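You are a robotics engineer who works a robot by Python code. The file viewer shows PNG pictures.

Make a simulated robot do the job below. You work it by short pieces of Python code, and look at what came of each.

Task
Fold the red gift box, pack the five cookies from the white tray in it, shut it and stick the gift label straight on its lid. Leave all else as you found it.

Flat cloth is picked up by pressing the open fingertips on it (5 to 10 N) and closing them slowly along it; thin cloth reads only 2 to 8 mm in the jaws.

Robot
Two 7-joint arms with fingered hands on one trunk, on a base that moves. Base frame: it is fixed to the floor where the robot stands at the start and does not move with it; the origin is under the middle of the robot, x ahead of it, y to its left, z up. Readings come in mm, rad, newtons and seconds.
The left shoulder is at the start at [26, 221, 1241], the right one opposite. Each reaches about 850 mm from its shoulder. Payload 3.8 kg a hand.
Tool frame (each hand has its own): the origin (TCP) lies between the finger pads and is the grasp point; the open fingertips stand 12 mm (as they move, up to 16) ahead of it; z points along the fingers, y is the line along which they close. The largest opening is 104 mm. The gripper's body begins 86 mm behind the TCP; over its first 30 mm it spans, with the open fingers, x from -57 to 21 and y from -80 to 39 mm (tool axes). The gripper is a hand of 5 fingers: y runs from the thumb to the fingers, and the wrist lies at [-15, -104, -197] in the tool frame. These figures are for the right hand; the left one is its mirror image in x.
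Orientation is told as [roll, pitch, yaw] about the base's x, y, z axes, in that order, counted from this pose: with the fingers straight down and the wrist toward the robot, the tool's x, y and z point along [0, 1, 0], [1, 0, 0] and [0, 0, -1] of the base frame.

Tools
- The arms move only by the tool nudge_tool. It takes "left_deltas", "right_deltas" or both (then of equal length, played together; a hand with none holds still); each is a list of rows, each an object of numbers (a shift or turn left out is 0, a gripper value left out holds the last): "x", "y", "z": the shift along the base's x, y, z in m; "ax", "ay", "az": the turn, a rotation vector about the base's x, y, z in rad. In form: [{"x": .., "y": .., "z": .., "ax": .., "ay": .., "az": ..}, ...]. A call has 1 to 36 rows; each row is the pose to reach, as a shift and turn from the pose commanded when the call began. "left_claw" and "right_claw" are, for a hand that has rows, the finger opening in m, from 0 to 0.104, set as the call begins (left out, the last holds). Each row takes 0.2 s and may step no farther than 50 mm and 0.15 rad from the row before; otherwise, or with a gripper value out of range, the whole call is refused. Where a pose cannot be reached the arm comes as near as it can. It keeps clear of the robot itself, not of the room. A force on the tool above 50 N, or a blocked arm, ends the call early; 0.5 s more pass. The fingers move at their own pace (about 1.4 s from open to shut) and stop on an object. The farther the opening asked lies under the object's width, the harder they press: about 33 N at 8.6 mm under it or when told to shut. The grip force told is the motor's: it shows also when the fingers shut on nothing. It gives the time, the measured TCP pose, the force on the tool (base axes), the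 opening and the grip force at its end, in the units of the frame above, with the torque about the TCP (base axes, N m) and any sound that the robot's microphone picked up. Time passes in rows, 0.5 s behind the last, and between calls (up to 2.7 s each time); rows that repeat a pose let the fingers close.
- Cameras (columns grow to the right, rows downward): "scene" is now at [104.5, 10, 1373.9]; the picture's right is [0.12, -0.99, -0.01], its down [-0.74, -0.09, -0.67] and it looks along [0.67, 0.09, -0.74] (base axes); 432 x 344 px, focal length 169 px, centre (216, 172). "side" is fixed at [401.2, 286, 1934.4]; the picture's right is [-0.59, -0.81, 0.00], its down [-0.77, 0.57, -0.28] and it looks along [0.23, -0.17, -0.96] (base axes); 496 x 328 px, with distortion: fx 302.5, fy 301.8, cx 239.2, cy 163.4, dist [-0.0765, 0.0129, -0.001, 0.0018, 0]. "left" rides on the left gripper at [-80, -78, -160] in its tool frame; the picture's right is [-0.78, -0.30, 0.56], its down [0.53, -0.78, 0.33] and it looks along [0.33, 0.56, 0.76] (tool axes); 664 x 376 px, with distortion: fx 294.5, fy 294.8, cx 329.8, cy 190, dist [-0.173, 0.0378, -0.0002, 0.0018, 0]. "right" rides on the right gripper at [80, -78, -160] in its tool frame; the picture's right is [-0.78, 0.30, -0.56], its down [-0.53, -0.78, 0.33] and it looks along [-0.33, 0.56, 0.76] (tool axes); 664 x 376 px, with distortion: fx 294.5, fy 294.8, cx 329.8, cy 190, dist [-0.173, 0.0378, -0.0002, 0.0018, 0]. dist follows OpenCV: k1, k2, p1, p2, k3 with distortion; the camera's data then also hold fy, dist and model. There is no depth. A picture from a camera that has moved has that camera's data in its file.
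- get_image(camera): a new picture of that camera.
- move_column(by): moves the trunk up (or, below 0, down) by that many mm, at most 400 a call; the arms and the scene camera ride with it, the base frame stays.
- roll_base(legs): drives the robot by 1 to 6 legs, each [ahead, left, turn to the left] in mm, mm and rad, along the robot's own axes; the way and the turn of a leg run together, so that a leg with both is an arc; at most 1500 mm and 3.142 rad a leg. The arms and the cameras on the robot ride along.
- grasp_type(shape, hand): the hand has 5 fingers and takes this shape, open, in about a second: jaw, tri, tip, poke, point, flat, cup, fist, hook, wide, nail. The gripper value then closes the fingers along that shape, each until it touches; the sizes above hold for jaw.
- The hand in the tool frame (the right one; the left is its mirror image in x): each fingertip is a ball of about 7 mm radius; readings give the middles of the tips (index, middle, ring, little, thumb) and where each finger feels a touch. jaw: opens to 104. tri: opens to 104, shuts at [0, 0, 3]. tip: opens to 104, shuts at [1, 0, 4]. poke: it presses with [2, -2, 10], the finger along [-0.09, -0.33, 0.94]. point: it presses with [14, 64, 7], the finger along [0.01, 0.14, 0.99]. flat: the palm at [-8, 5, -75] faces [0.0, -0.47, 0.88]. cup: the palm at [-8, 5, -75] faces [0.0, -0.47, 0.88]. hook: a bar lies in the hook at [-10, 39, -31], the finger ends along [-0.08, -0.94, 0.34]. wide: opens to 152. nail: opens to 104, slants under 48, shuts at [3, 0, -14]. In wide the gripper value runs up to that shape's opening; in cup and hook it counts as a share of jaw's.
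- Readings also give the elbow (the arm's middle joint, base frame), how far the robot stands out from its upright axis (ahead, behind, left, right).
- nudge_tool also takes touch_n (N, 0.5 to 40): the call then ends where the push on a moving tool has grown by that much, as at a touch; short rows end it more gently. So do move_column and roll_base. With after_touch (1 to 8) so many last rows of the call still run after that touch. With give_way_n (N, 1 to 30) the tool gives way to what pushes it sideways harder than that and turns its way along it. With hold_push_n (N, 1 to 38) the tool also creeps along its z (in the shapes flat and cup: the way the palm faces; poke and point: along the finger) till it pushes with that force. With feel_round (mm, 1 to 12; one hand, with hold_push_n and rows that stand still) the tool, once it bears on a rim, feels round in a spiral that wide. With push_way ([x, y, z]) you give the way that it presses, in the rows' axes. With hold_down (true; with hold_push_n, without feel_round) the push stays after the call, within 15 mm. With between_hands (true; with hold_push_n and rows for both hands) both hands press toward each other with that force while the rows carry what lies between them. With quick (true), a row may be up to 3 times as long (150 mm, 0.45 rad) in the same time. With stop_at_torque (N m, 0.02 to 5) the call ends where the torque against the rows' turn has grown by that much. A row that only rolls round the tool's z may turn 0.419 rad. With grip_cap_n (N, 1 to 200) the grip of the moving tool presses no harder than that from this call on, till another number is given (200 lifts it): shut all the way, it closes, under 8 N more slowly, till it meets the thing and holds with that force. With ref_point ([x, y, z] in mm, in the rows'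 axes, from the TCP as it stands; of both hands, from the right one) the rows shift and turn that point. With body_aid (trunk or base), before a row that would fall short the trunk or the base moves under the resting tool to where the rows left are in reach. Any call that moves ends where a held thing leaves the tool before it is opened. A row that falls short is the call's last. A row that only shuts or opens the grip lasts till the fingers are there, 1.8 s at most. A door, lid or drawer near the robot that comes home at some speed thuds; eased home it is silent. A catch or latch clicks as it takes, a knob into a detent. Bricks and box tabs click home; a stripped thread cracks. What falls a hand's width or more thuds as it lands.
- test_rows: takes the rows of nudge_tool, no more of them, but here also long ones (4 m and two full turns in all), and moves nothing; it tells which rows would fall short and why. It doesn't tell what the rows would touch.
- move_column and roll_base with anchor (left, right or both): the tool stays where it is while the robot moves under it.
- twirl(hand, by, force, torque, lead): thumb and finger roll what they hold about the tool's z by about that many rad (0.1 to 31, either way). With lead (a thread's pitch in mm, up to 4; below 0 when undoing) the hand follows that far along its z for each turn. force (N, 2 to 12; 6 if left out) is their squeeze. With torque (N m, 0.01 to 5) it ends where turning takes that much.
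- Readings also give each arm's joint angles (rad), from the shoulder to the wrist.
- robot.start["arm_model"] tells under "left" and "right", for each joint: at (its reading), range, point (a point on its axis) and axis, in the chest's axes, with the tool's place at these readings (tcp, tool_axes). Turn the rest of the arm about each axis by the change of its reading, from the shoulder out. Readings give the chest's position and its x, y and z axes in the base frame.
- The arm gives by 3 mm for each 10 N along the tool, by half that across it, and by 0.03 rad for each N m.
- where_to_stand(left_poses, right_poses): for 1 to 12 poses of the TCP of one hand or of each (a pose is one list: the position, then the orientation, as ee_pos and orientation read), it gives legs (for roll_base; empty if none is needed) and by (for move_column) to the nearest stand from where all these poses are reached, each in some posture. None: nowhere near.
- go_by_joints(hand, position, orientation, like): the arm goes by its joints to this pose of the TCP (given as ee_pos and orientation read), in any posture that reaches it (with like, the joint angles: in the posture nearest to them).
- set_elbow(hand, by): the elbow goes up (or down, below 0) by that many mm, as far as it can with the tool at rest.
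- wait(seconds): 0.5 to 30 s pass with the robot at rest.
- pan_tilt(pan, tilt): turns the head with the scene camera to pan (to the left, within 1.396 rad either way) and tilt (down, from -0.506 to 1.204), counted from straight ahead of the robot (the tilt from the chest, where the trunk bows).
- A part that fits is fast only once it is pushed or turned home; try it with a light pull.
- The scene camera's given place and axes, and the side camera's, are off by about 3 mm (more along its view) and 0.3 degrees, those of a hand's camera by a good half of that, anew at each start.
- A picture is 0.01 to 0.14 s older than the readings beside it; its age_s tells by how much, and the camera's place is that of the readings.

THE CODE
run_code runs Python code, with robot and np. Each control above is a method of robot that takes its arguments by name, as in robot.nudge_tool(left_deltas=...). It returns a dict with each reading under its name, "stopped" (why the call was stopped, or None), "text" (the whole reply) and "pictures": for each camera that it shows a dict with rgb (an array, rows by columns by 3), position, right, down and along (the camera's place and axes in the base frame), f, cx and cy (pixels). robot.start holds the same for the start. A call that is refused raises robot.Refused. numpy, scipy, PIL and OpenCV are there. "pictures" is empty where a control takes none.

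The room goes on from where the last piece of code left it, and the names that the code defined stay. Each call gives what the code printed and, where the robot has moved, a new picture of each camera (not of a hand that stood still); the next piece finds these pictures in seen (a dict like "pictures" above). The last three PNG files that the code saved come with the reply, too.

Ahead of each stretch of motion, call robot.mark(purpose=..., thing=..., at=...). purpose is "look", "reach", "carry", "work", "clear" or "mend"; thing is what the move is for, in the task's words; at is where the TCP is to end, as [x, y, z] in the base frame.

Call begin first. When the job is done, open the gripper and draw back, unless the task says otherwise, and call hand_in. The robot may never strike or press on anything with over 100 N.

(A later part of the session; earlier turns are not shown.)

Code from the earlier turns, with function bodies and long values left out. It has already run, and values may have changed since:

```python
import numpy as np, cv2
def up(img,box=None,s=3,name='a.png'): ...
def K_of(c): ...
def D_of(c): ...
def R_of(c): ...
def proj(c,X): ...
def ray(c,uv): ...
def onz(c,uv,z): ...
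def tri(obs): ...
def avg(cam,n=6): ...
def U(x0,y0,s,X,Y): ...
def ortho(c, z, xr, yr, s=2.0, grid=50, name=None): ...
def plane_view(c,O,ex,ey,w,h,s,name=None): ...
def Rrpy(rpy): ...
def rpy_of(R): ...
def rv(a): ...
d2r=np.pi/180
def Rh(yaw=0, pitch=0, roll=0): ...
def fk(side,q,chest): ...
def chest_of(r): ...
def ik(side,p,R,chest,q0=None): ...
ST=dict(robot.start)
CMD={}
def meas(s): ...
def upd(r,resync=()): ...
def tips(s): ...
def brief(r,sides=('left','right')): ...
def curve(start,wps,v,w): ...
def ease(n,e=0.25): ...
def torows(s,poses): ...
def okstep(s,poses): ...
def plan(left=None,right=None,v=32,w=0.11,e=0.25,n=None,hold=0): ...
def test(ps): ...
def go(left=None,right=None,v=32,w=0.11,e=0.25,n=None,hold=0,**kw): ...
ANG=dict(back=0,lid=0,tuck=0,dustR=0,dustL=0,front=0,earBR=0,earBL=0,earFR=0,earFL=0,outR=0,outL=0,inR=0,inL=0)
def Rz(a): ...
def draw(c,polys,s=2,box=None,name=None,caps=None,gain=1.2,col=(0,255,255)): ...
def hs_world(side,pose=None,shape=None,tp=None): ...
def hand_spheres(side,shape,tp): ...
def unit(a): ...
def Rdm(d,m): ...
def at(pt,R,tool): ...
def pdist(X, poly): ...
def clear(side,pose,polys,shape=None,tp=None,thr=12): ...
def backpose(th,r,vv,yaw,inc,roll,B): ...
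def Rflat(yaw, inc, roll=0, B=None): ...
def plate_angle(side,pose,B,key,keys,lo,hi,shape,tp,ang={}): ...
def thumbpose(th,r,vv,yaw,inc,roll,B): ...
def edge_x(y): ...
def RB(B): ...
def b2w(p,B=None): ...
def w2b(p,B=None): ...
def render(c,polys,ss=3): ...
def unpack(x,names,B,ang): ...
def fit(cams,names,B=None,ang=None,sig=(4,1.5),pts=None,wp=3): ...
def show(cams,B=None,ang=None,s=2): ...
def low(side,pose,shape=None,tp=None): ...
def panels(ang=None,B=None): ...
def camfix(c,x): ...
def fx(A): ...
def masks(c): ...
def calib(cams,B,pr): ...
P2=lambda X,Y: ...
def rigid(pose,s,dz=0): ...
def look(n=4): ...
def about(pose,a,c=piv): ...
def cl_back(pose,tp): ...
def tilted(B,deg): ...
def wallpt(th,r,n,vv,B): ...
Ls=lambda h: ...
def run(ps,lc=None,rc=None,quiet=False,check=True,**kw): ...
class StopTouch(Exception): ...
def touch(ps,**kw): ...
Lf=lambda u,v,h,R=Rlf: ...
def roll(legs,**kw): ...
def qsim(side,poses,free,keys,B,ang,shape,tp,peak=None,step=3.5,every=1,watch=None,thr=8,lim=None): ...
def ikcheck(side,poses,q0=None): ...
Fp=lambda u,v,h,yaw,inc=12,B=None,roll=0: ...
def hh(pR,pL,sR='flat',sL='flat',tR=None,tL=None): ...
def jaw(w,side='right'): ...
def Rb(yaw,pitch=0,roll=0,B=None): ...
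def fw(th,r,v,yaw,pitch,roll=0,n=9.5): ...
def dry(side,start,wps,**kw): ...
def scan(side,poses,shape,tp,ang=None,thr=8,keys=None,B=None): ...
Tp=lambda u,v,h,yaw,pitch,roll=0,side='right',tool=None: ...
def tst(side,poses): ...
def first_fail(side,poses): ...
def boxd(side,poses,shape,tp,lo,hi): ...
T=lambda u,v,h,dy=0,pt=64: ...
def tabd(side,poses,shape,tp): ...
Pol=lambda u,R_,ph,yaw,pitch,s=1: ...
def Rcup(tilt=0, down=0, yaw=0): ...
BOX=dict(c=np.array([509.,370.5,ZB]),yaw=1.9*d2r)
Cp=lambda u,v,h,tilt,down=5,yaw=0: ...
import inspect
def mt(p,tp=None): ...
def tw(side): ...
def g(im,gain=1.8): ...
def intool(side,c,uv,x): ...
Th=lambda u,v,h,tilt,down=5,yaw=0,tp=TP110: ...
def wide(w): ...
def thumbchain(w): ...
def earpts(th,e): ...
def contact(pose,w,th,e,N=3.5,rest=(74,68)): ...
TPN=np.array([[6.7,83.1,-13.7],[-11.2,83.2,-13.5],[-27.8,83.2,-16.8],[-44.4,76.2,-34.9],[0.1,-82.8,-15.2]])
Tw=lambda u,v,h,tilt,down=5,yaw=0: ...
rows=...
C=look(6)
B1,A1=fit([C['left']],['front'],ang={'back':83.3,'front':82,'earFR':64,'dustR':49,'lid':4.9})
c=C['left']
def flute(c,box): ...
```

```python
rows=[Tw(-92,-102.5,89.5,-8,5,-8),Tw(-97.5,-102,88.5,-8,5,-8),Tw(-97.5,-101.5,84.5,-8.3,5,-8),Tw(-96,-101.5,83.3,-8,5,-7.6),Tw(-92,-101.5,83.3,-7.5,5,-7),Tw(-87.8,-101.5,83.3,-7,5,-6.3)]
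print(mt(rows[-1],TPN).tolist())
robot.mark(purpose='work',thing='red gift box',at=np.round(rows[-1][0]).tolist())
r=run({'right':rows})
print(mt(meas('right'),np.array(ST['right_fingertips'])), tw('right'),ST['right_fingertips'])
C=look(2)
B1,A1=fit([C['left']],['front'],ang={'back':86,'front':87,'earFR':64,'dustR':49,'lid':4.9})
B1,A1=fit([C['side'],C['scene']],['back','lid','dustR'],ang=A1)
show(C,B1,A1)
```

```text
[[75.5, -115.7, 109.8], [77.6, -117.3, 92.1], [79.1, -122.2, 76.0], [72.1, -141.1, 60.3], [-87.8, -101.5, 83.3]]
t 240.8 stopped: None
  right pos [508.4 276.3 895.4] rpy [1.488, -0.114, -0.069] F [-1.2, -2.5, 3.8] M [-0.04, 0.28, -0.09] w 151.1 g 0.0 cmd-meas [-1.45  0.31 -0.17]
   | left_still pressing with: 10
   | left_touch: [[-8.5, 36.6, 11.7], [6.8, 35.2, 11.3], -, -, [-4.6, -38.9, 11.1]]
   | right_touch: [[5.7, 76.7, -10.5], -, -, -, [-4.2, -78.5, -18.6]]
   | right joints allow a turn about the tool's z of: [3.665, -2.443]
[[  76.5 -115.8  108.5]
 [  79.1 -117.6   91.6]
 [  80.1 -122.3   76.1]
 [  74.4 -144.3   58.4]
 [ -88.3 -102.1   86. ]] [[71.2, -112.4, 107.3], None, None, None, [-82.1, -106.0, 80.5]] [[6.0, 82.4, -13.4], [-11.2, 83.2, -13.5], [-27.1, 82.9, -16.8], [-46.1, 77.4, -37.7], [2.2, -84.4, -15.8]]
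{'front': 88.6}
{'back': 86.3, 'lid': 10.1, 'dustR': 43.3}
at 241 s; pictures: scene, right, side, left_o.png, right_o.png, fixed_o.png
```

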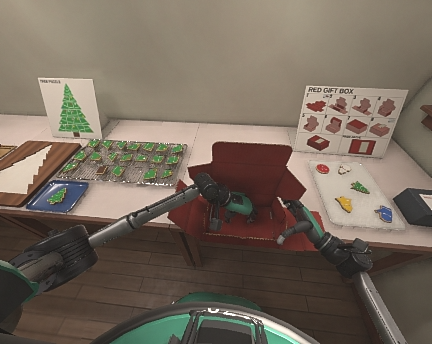

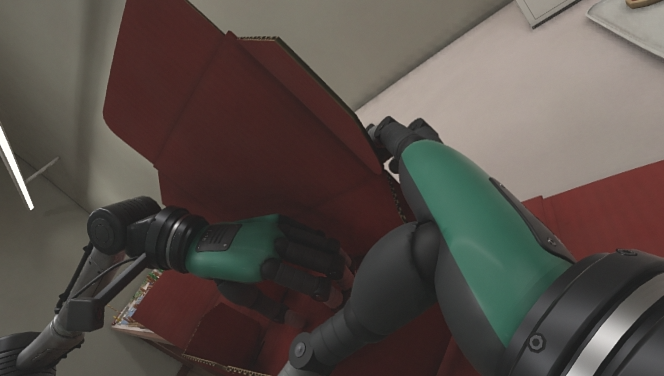

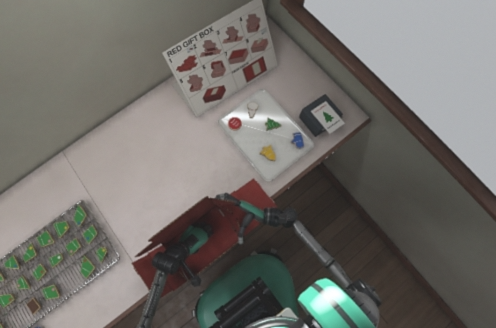

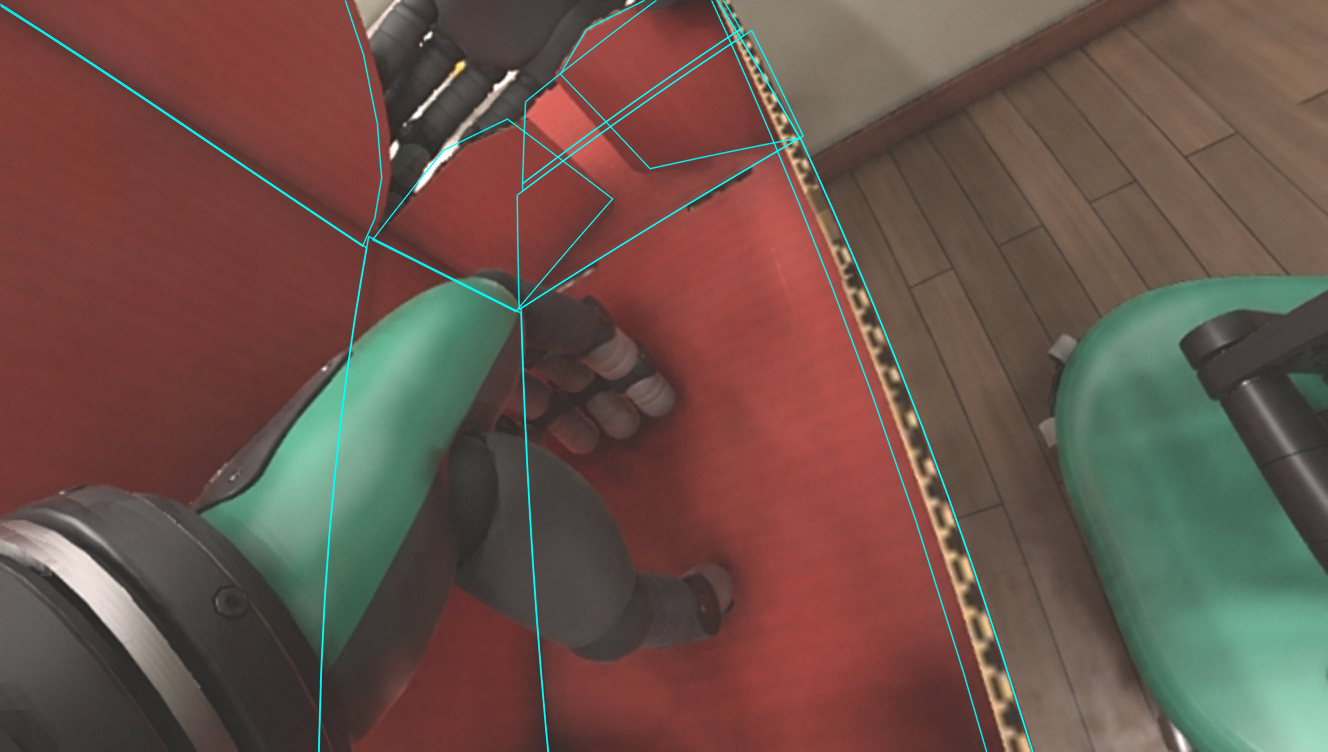

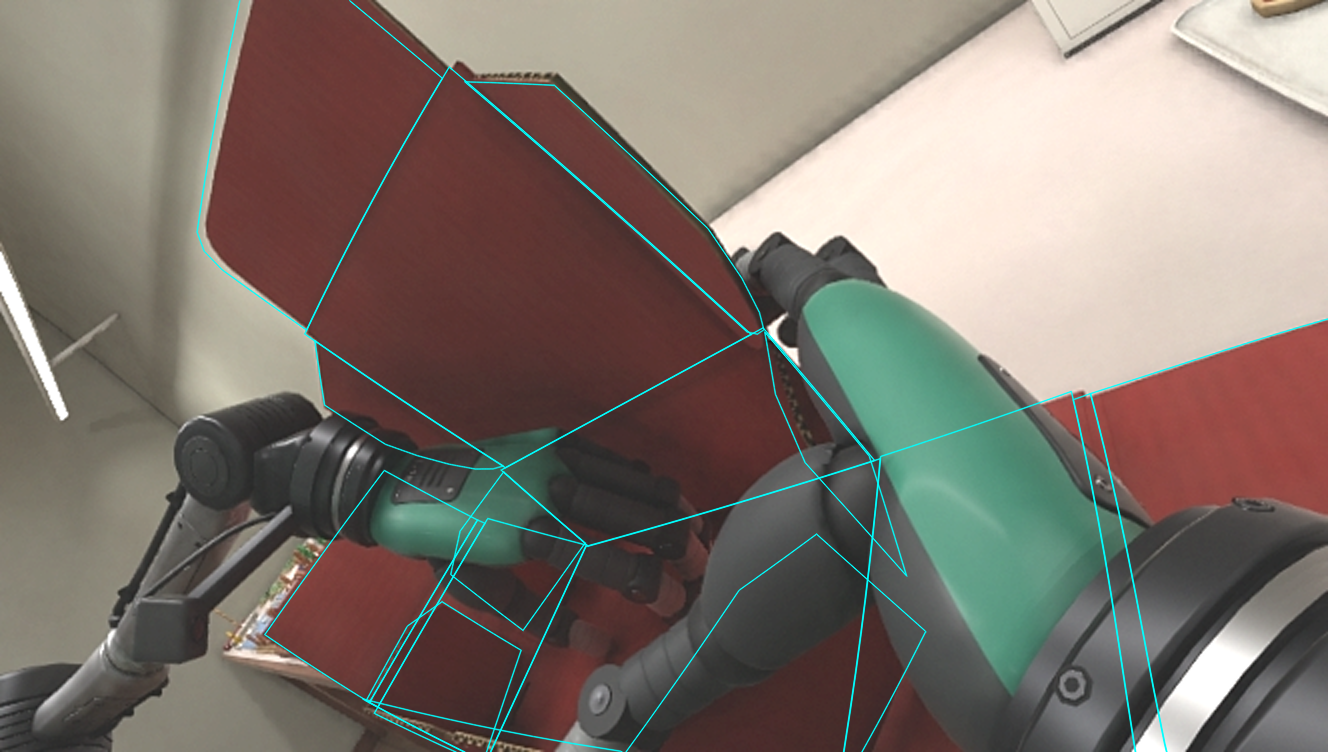

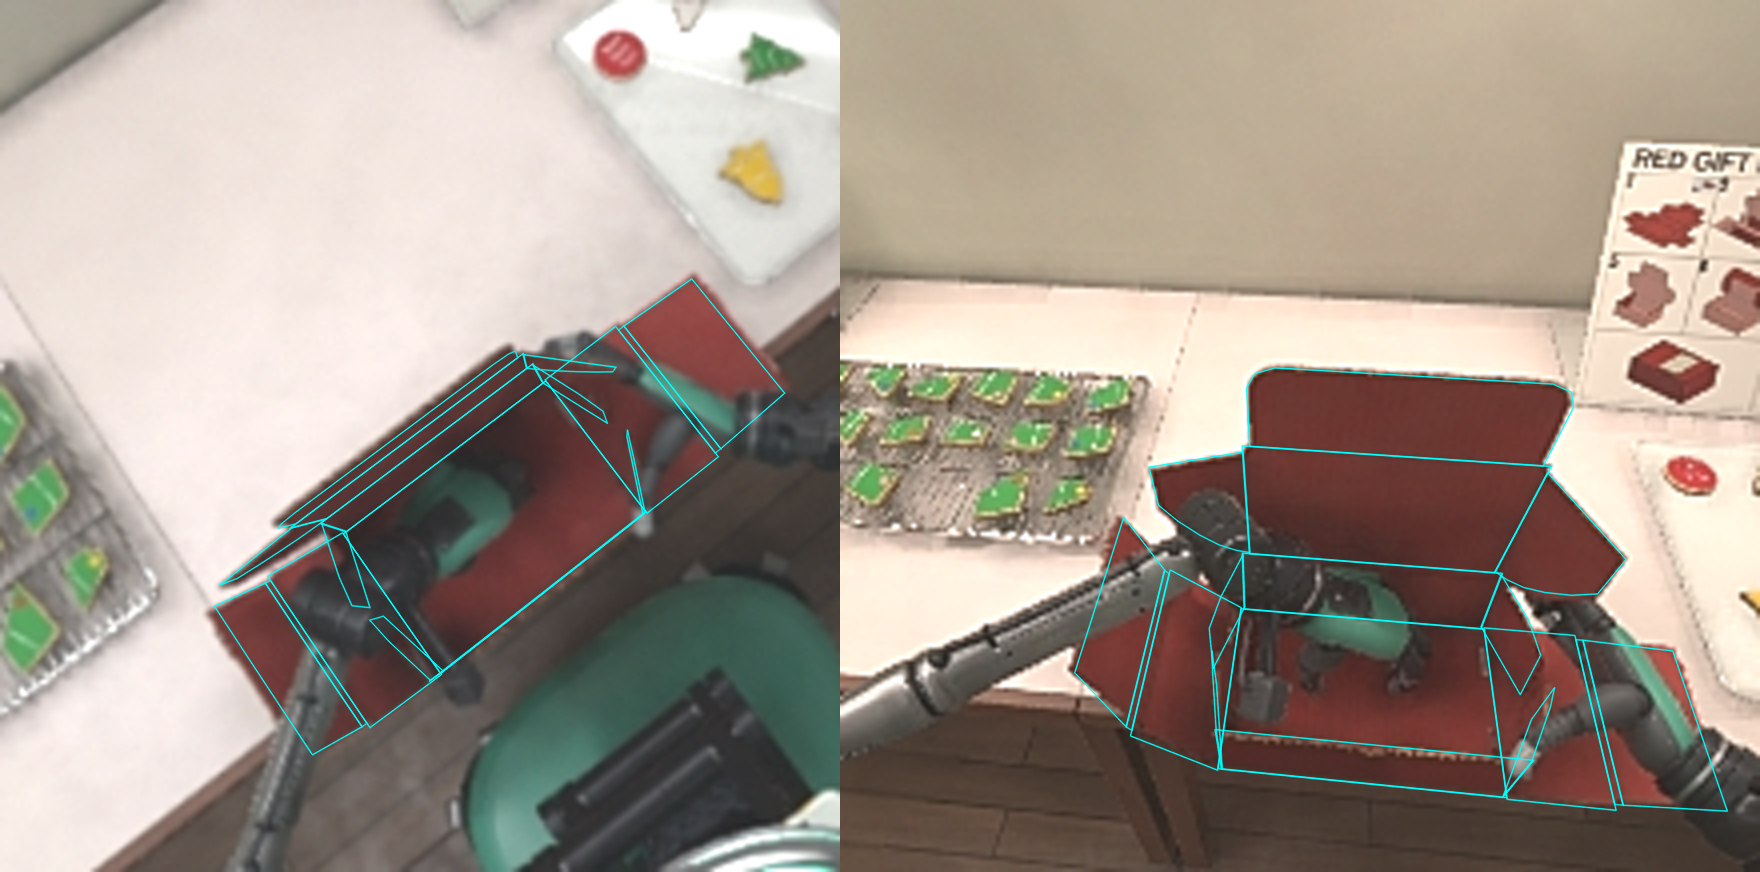

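```python
C=look(4)
A2=dict(back=87,lid=9.5,front=88.6,dustR=44,earFR=64,earBL=82,earFL=84)
B1,A1=fit([C['side'],C['scene'],C['right']],['outL','inL'],ang={**A2,'outL':40,'inL':32})
s1=draw(C['right'],panels(A1),5,box=(90,220,330,376),name='a.png',gain=2)
draw(C['scene'],panels(A1),9,box=(150,160,260,260),name='b.png',gain=1.6)
draw(C['side'],panels(A1),9,box=(120,220,230,320),name='c.png',gain=1.8)
print(np.round(jaw(46,'left'),1),np.round(jaw(20,'left'),1))
Pp,rr=hand_spheres('left','jaw',jaw(46,'left'))
print([(i,np.round(Pp[i]).tolist(),round(rr[i])) for i in list(range(15,25))+list(range(60,len(Pp)))])
print(np.round(Rb(-90,30),2))
```

```text
{'outL': 41.6, 'inL': 30.3}
[[ -6.   30.    3.6]
 [ 11.   30.    4. ]
 [ 27.4  31.    0. ]
 [ 42.4  30.8 -15.1]
 [ -0.  -31.    2.6]] [[ -6.   17.    3.8]
 [ 11.   17.    4. ]
 [ 27.2  18.    0. ]
 [ 42.2  19.  -13.3]
 [ -0.  -18.    2.8]]
[(15, [10.0, 26.0, -70.0], 13), (16, [10.0, 36.0, -58.0], 12), (17, [10.0, 45.0, -46.0], 11), (18, [10.0, 55.0, -34.0], 10), (19, [10.0, 55.0, -34.0], 10), (20, [11.0, 50.0, -27.0], 10), (21, [11.0, 45.0, -19.0], 9), (22, [11.0, 40.0, -11.0], 8), (23, [11.0, 35.0, -4.0], 8), (24, [11.0, 30.0, 4.0], 8), (60, [-6.0, -28.0, -92.0], 20), (61, [-5.0, -31.0, -75.0], 17), (62, [-4.0, -33.0, -57.0], 15), (63, [-3.0, -36.0, -40.0], 12), (64, [-3.0, -36.0, -40.0], 12), (65, [-2.0, -35.0, -31.0], 11), (66, [-2.0, -34.0, -23.0], 10), (67, [-1.0, -33.0, -14.0], 9), (68, [-1.0, -32.0, -6.0], 8), (69, [-0.0, -31.0, 3.0], 8), (70, [15.0, -56.0, -133.0], 33), (71, [15.0, -72.0, -154.0], 36), (72, [15.0, -88.0, -176.0], 39), (73, [15.0, -104.0, -197.0], 42), (74, [-84.0, -84.0, -169.0], 26), (75, [-20.0, -66.0, -145.0], 10), (76, [-40.0, -71.0, -152.0], 10), (77, [-60.0, -77.0, -159.0], 10), (78, [-80.0, -82.0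, -166.0], 10)]
[[ 1.    0.03  0.02]
 [ 0.03 -0.87 -0.5 ]
 [ 0.    0.5  -0.87]]
at 241 s; pictures: a.png, b.png, c.png
```

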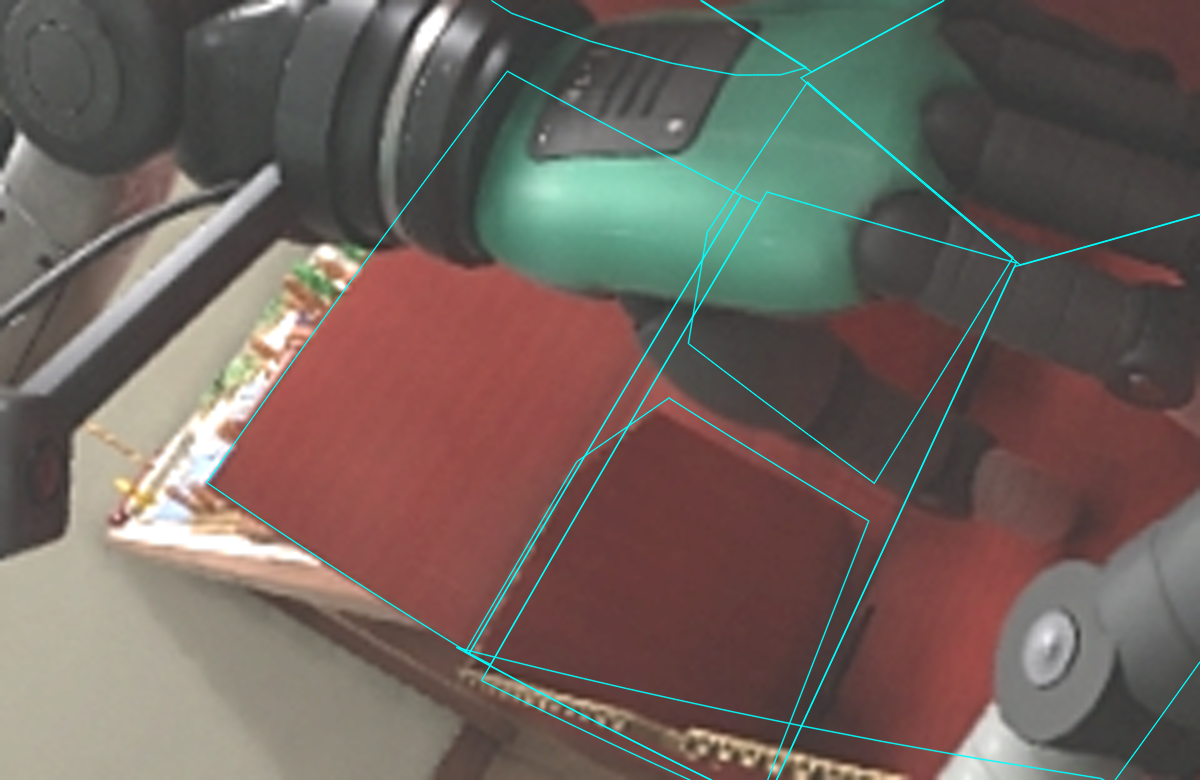

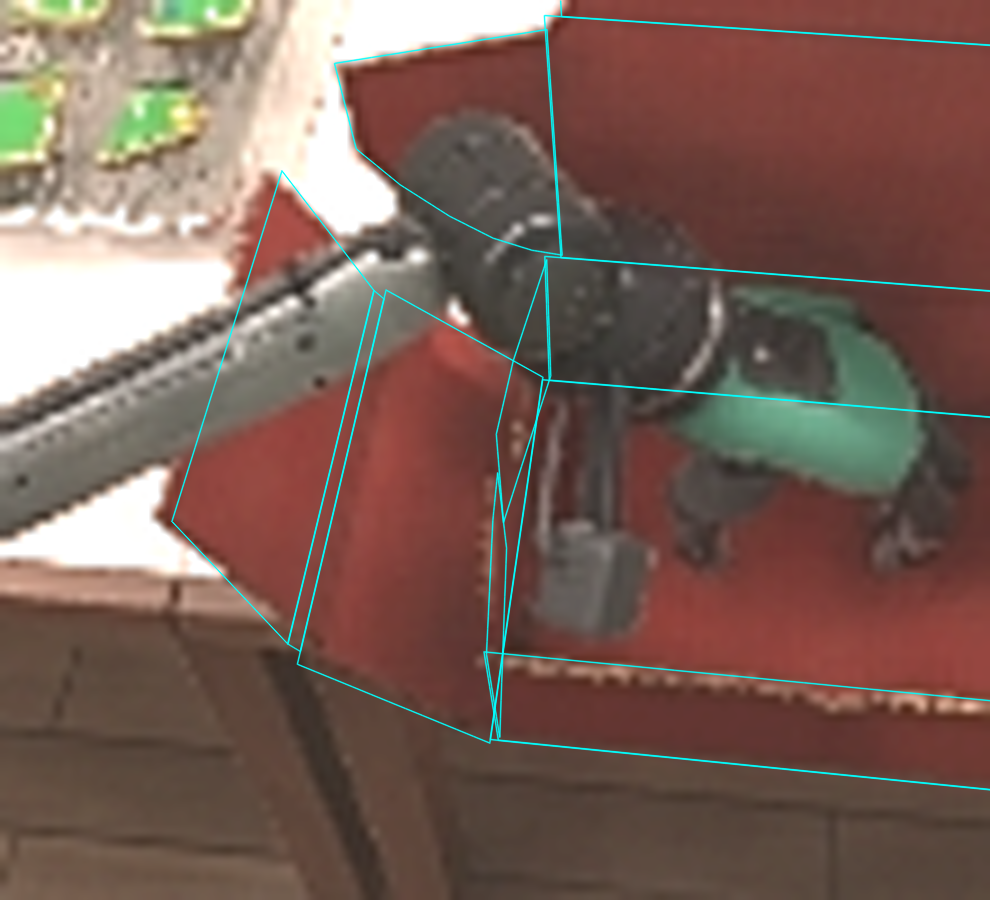

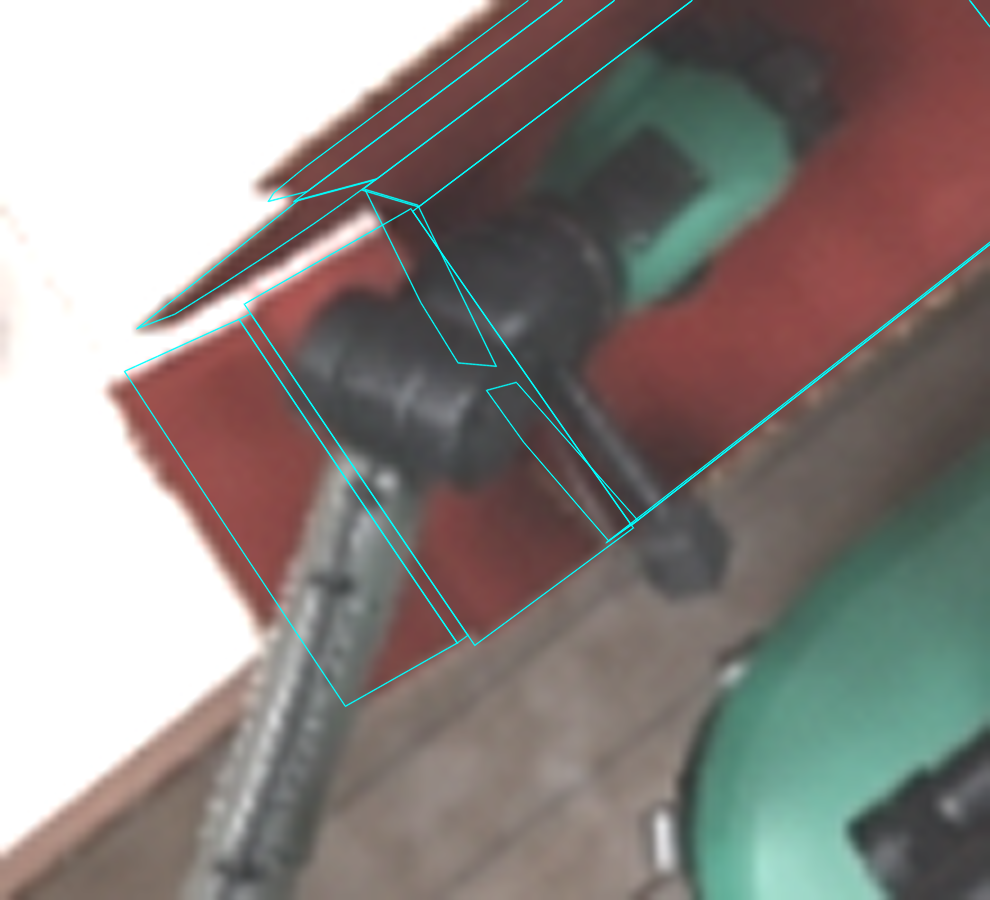

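```python
ANG.update(back=87,lid=9.5,front=88.6,dustR=44,earFR=64,earBL=88,earFL=88,outL=40,inL=30)
J46=jaw(46,'left')
Lp=lambda u,v,h,pitch,yaw=-90,tp=J46,roll=0:at(b2w([u,v,h]),Rb(yaw,pitch,roll),tp[1])
UL=-18
push=[Lp(UL,*a) for a in [(218,112,44),(200,110,45),(176,122,41),(150,131,36),(125,133,31),(100,126,27),(80,111,25),(69,95,24),(66,78,18),(66,62,10)]]
for p in push: print(mt(p,J46)[[1,4]].tolist())
o,rest=qsim('left',push,['outL','inL'],['outL','brL','inL'],BOX,{},'jaw',J46,lim={'outL':91},peak={'outL':104,'inL':55},every=1,thr=10)
for a in o:
    pl=panels(a);print(round(a['outL']+a['inL']),np.round([w2b(p) for p in pl['inL'][:2]]).tolist(),end=' | ')
```

```text
[[-18.0, 218.0, 112.0], [-29.0, 262.9, 70.7]]
[[-18.0, 200.0, 110.0], [-29.0, 244.2, 67.9]]
[[-18.0, 176.0, 122.0], [-29.0, 223.0, 83.1]]
[[-18.0, 150.0, 131.0], [-29.0, 200.2, 96.3]]
[[-18.0, 125.0, 133.0], [-29.0, 178.0, 102.8]]
[[-18.0, 100.0, 126.0], [-29.0, 155.0, 99.6]]
[[-18.0, 80.0, 111.0], [-29.0, 135.9, 86.5]]
[[-18.0, 69.0, 95.0], [-29.0, 125.3, 71.5]]
[[-18.0, 66.0, 78.0], [-29.0, 124.5, 60.5]]
[[-18.0, 66.0, 62.0], [-29.0, 126.3, 52.8]]
0 {'outL': 40, 'inL': 30} {'inL': (1, 21)} low 65
1 {'outL': 44, 'inL': 35} {'inL': (1, 21)} low 62
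2 {'outL': 53, 'inL': 41} {'inL': (1, 24)} low 77
3 {'outL': 60, 'inL': 51} {'inL': (1, 24)} low 91
4 {'outL': 60, 'inL': 71} {'inL': (1, 24)} low 97
5 {'outL': 58, 'inL': 91} {'inL': (1, 24)} low 94
6 {'outL': 44, 'inL': 119} {'inL': (1, 69)} low 81
7 {'outL': 39, 'inL': 138} {'earFL': (2, 69), 'inL': (1, 69)} low 66
8 {'outL': 35, 'inL': 148} {'earFL': (1, 69), 'inL': (1, 69)} low 55
9 {'outL': 33, 'inL': 155} {'earFL': (3, 69), 'inL': (1, 69)} low 47
70 [[74.0, 186.0, 60.0], [71.0, 214.0, 136.0]] | 79 [[75.0, 181.0, 65.0], [71.0, 197.0, 145.0]] | 94 [[74.0, 171.0, 74.0], [71.0, 165.0, 155.0]] | 111 [[74.0, 160.0, 80.0], [71.0, 131.0, 156.0]] | 131 [[74.0, 159.0, 80.0], [71.0, 106.0, 141.0]] | 148 [[74.0, 161.0, 78.0], [71.0, 92.0, 121.0]] | 163 [[74.0, 178.0, 65.0], [71.0, 100.0, 89.0]] | 176 [[74.0, 182.0, 59.0], [71.0, 101.0, 65.0]] | 183 [[74.0, 185.0, 55.0], [71.0, 104.0, 51.0]] | 187 [[74.0, 187.0, 52.0], [71.0, 107.0, 42.0]] |
at 241 s; pictures: none, as the robot has not moved
```

```python
J48=jaw(48,'left')
Lt=lambda u,v,h,pitch,yaw=-90,tp=J48,roll=0:at(b2w([u,v,h]),Rb(yaw,pitch,roll),tp[4])
UT=-28
push=[Lt(UT,*a) for a in [(250,54,55),(232,54,55),(205,63,55),(178,70,55),(150,72,55),(127,71,52),(126.5,70,38),(126.5,68,24),(126.5,63,10),(126.5,50,0)]]
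for p in push: print(mt(p,J48)[[1,4]].tolist())
o,rest=qsim('left',push,['outL','inL'],['outL','brL','inL'],BOX,{},'jaw',J48,lim={'outL':91},peak={'outL':104,'inL':55},every=1,thr=10)
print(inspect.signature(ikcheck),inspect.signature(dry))
sh=np.array([34*np.cos(BOX['yaw']),34*np.sin(BOX['yaw']),0])
for pt in (55,45,35):
  for yw in (-90,-80,-70):
    print(pt,yw,[tst('left',[(q[0]+sh,q[1])]) for q in [Lt(UT,245,54,pt,yw),Lt(UT,180,70,pt,yw),Lt(UT,127,70,pt,yw)]])
print([(j['range']) for j in robot.start['arm_model']['left']['joints']] if 'joints' in robot.start['arm_model']['left'] else robot.start['arm_model']['left'].keys())
```

```text
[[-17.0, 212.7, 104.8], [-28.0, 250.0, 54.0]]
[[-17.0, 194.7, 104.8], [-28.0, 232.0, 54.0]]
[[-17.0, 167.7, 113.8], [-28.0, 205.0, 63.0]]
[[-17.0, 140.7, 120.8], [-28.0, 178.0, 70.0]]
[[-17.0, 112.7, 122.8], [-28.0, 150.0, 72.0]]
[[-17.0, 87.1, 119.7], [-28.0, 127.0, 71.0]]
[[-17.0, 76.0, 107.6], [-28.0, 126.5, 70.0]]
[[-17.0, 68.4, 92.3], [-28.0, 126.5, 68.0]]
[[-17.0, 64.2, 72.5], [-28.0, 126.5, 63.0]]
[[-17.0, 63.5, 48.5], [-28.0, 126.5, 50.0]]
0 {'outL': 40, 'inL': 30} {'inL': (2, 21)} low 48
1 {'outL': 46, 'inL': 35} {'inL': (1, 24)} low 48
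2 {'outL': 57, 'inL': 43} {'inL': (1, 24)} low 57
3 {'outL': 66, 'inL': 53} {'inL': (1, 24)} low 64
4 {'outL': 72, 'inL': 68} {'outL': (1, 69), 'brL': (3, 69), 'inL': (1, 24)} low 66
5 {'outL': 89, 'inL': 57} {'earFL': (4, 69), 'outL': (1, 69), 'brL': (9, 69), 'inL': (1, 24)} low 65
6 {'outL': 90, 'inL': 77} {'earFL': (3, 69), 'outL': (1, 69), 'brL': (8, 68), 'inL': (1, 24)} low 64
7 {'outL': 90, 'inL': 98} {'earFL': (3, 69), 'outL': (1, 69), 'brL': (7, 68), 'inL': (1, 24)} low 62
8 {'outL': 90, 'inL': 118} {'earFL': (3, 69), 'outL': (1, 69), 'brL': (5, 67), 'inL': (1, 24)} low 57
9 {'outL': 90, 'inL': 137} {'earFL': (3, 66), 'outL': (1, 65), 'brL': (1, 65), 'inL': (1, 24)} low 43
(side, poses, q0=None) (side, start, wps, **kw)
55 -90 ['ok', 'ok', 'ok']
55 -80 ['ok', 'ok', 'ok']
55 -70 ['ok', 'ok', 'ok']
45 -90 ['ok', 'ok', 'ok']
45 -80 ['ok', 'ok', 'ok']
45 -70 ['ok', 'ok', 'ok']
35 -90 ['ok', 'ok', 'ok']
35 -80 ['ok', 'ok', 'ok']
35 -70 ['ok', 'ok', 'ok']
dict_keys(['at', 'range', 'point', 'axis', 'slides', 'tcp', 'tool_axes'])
at 241 s; pictures: scene, side
```

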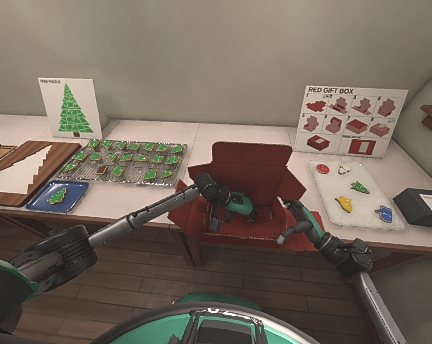

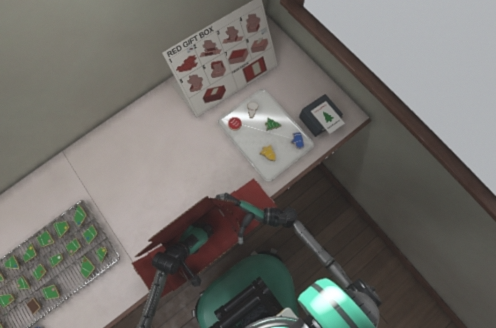

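```python
sh=np.array([34*np.cos(BOX['yaw']),34*np.sin(BOX['yaw']),0])
gR=Tw(-87,-101.5,82.3,-6.5,5,-6.7);gR=(gR[0]+sh,gR[1]);gL=(CMD['left'][0]+sh,CMD['left'][1])
robot.mark(purpose='carry',thing='red gift box',at=np.round(gL[0]).tolist())
r=run(plan(left=[gL],right=[gR],n=5,e=0.35))
BOX['c']=BOX['c']+sh
print(mt(meas('right'),np.array(ST['right_fingertips'])), tw('right'))
C=look(3)
B1,A1=fit([C['side'],C['scene']],['x','y','yaw','back','lid','dustR'])
B1,A1=fit([C['left']],['front'],B=B1,ang=A1)
show(C,B1,A1)
```

```text
t 242.4 stopped: None
  left pos [541.6 379.6 814.7] rpy [0.004, -0.005, -1.362] F [-3.5, -0.7, 8.2] M [0.02, 0.03, 0.03] w 57.1 g 0.3 cmd-meas [ 1.08 -0.86  1.1 ]
  right pos [541.  277.4 896. ] rpy [1.488, -0.099, -0.069] F [-2.0, 0.3, 5.9] M [-0.05, 0.56, -0.04] w 151.4 g 0.0 cmd-meas [ 0.87 -0.38 -2.49]
   | left_touch: [[-9.4, 38.2, 12.0], [7.5, 35.4, 12.2], -, -, [-6.3, -40.7, 11.1]]
   | right_touch: [-, -, -, -, [-4.0, -93.5, -15.6]]
   | left joints allow a turn about the tool's z of: [2.443, -2.094]
   | right joints allow a turn about the tool's z of: [3.665, -1.745]
[[  75.6 -116.3  108.2]
 [  77.7 -117.5   90.9]
 [  78.4 -122.2   75.4]
 [  72.5 -144.1   57.7]
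 [ -89.6 -100.9   87. ]] [None, None, None, None, [-98.2, -101.4, 80.8]]
{'x': 517.1, 'y': 370.8, 'yaw': 2.5, 'back': 75.2, 'lid': 8.2, 'dustR': 42.6}
{'front': 95.9}
at 242 s; pictures: scene, right, left, side, left_o.png, right_o.png, fixed_o.png
```

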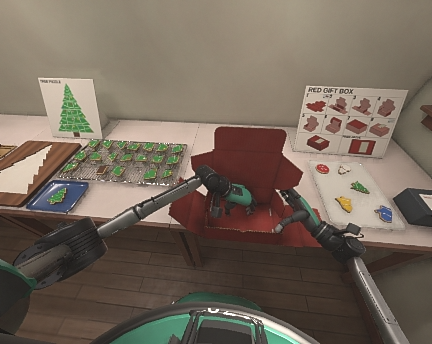

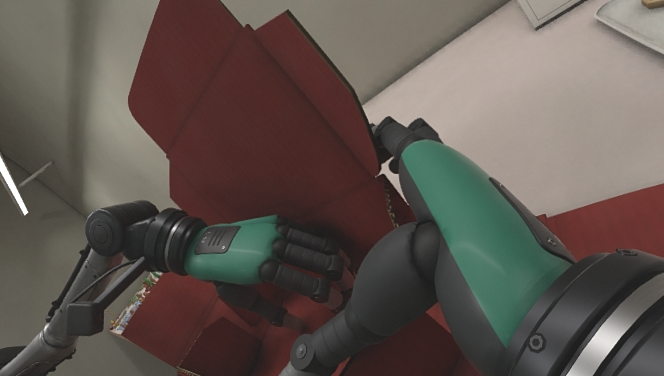

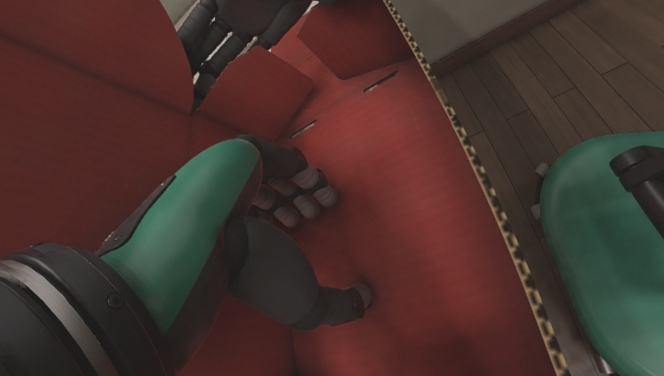

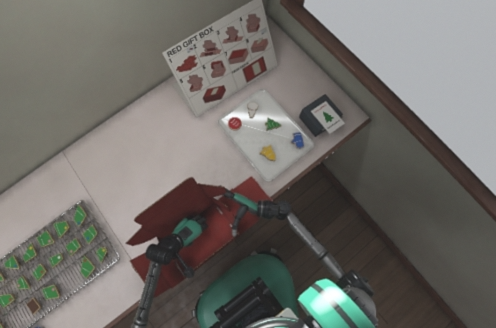

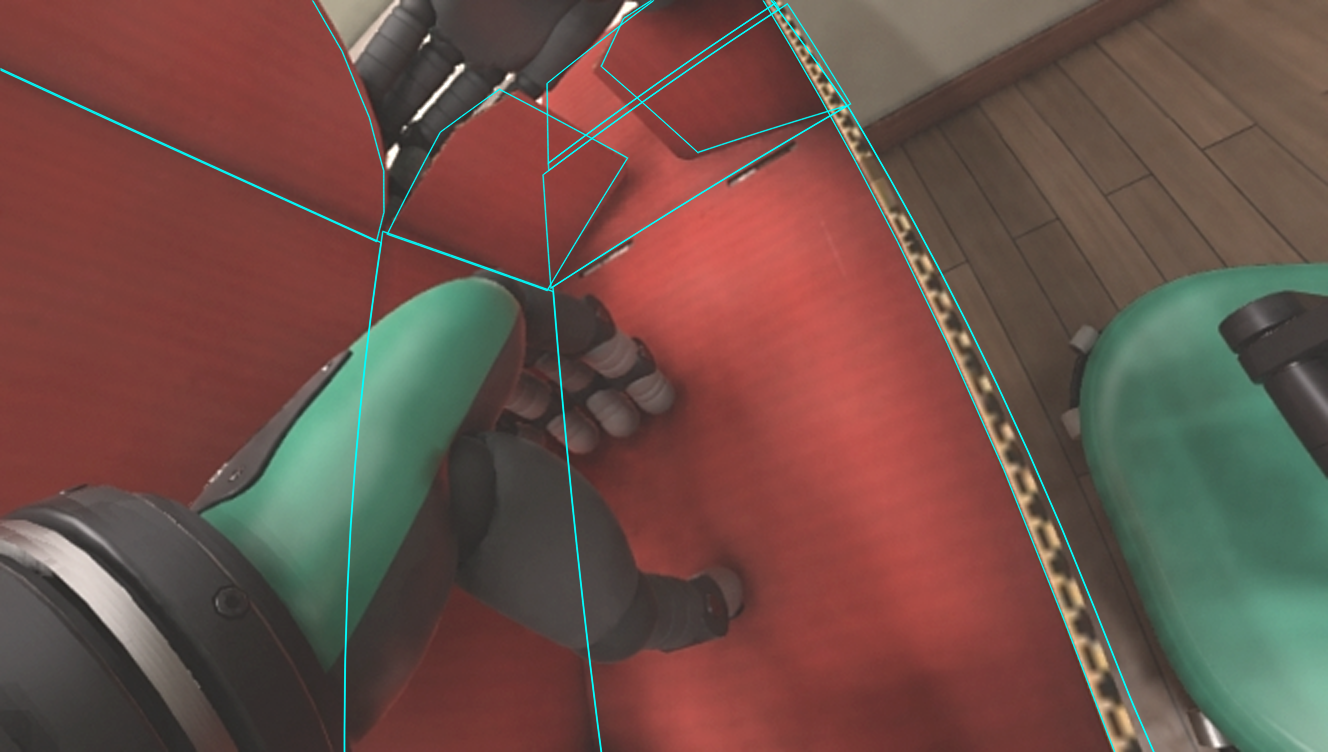

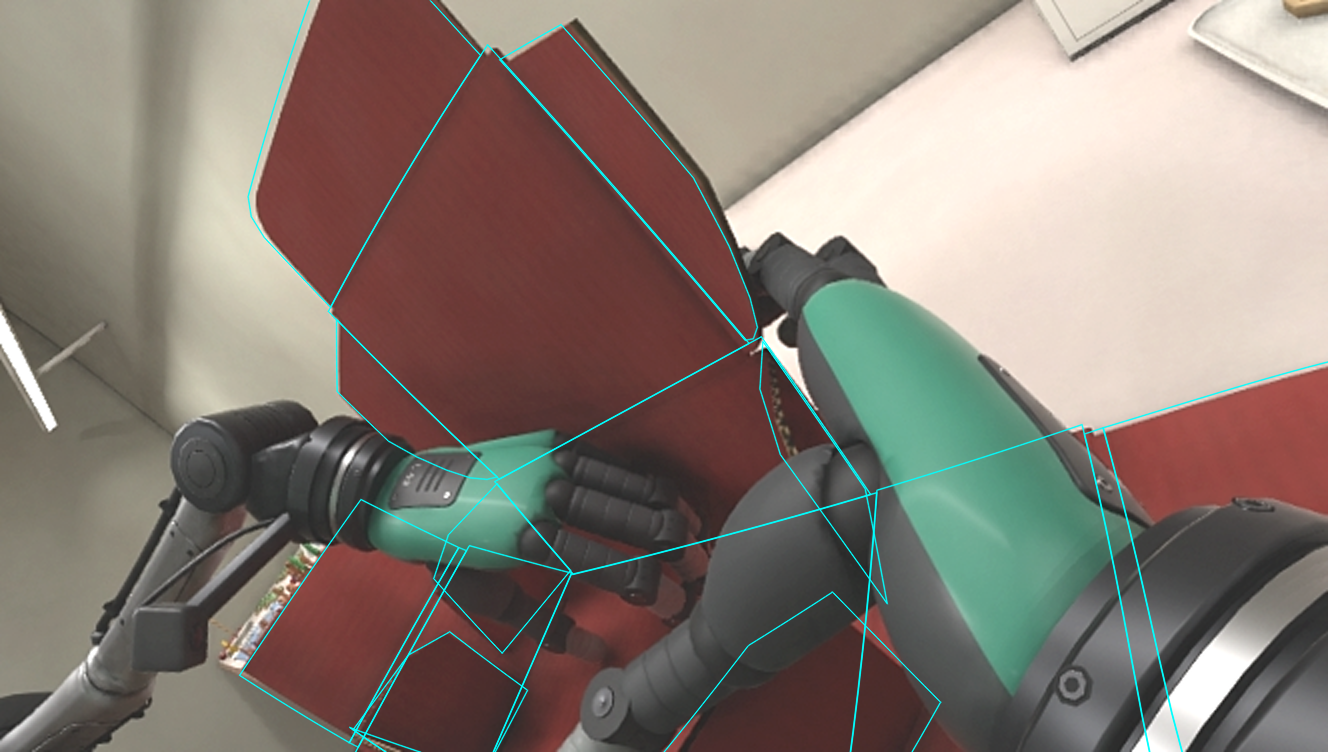

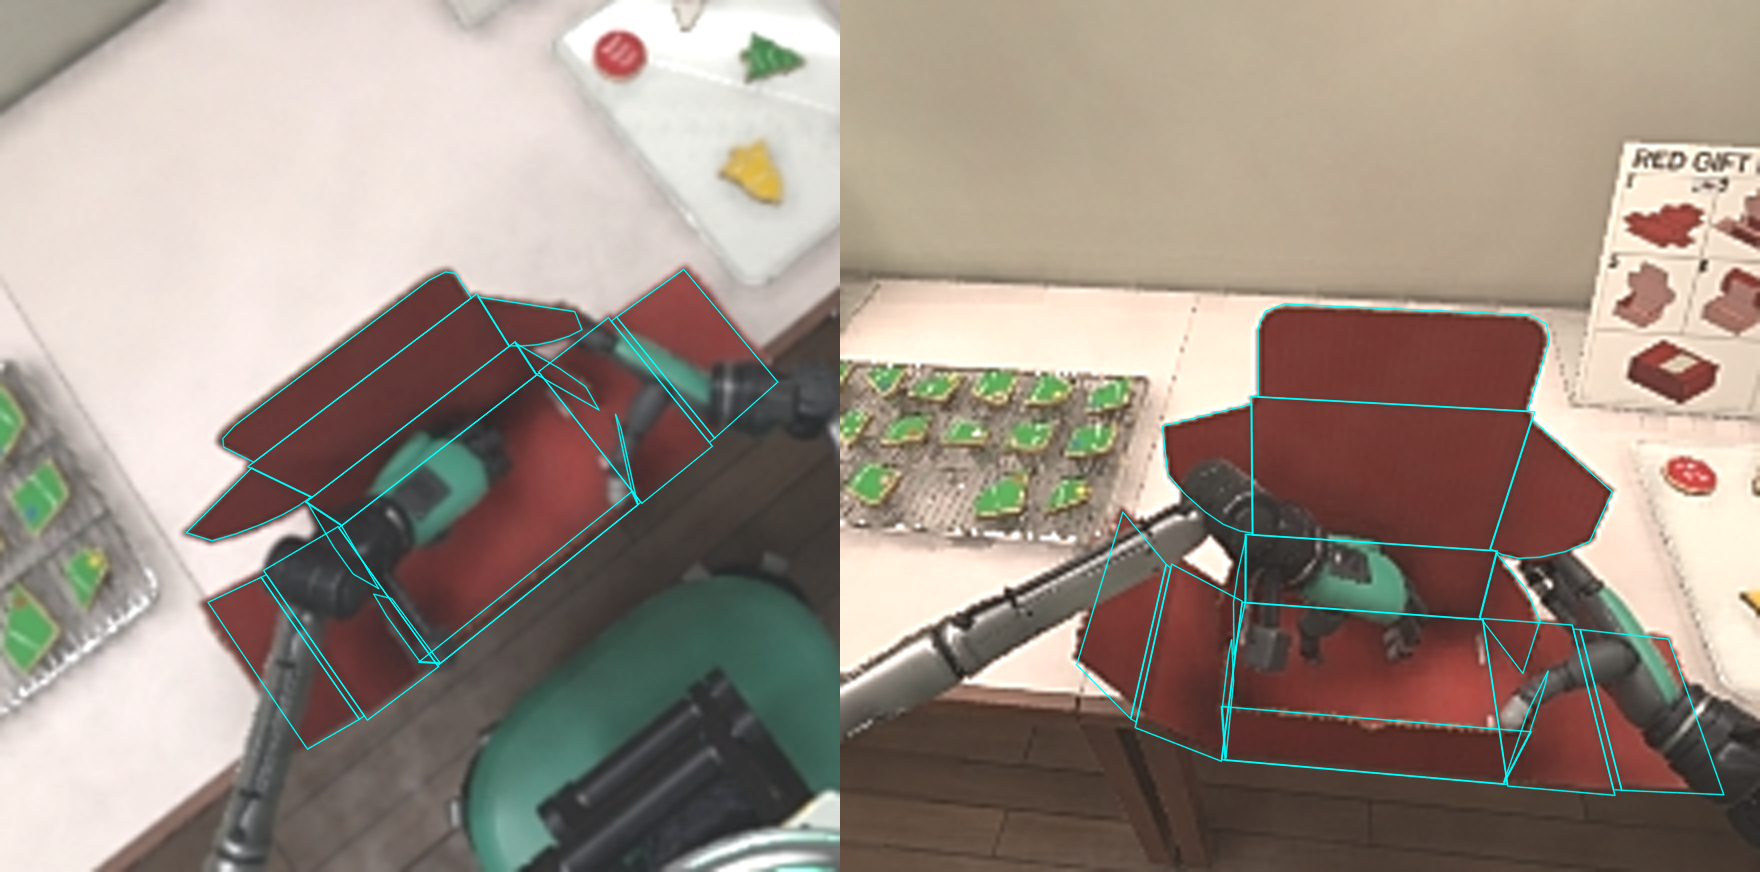

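```python
C=look(6)
BOX['c']=np.array([517.1,370.8,803.3]);BOX['yaw']=2.5*d2r
ANG.update(back=75.2,lid=8.2,dustR=42.6,front=95)
B1,A1=fit([C['side'],C['scene']],['x','y','yaw','back','lid','dustR'])
print(mt(meas('right'),np.array(ST['right_fingertips'])), tw('right'))
r=robot.get_image(camera='scene');upd(r);print(ST['right_touch'],ST['right_ft_force'])
p,R=meas('right');tp=p+R@np.array(ST['right_fingertips'][4])
up(np.clip(C['scene']['rgb']*1.6,0,255).astype(np.uint8),(195,195,305,250),12,'b.png')
up(np.clip(C['side']['rgb']*1.8,0,255).astype(np.uint8),(215,205,265,255),16,'c.png')
up(np.clip(C['left']['rgb']*1.4,0,255).astype(np.uint8),(280,0,600,376),3,'a.png')
print('tip',np.round((proj(C['scene'],tp)-[195,195]+.5)*12),np.round((proj(C['side'],tp)-[215,205]+.5)*16))
for th in (90,93,96):
    H=80
    P=np.array([b2w([-77.7-H*np.cos(th*d2r),v,H*np.sin(th*d2r)]) for v in(-113,-60,50,113)])
    print(th,np.round((proj(C['left'],P[:3])-[280,0]+.5)*3).tolist(),np.round((proj(C['scene'],P)-[195,195]+.5)*12).tolist(),np.round((proj(C['side'],P[:2])-[215,205]+.5)*16).tolist())
```

```text
{'x': 517.2, 'y': 370.9, 'yaw': 2.5, 'back': 75.3, 'lid': 8.1, 'dustR': 42.4}
[[  99.4 -116.9  108.2]
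 [ 101.4 -118.1   90.9]
 [ 102.2 -122.8   75.4]
 [  95.9 -144.6   57.7]
 [ -65.5  -99.3   87. ]] [None, None, None, None, [-74.2, -99.7, 80.8]]
[None, None, None, None, [-4.0, -93.5, -15.6]] [-2.0, 0.3, 5.9]
tip [[992. 430.]] [[304. 474.]]
90 [[299.0, -92.0], [388.0, 33.0], [749.0, 659.0]] [[1049.0, 495.0], [828.0, 477.0], [379.0, 440.0], [126.0, 419.0]] [[389.0, 481.0], [196.0, 637.0]]
93 [[281.0, -79.0], [365.0, 48.0], [705.0, 676.0]] [[1046.0, 478.0], [827.0, 460.0], [379.0, 424.0], [129.0, 403.0]] [[377.0, 466.0], [184.0, 621.0]]
96 [[264.0, -66.0], [343.0, 63.0], [663.0, 693.0]] [[1043.0, 462.0], [825.0, 444.0], [380.0, 408.0], [131.0, 388.0]] [[365.0, 451.0], [172.0, 606.0]]
at 242 s; pictures: b.png, c.png, a.png
```

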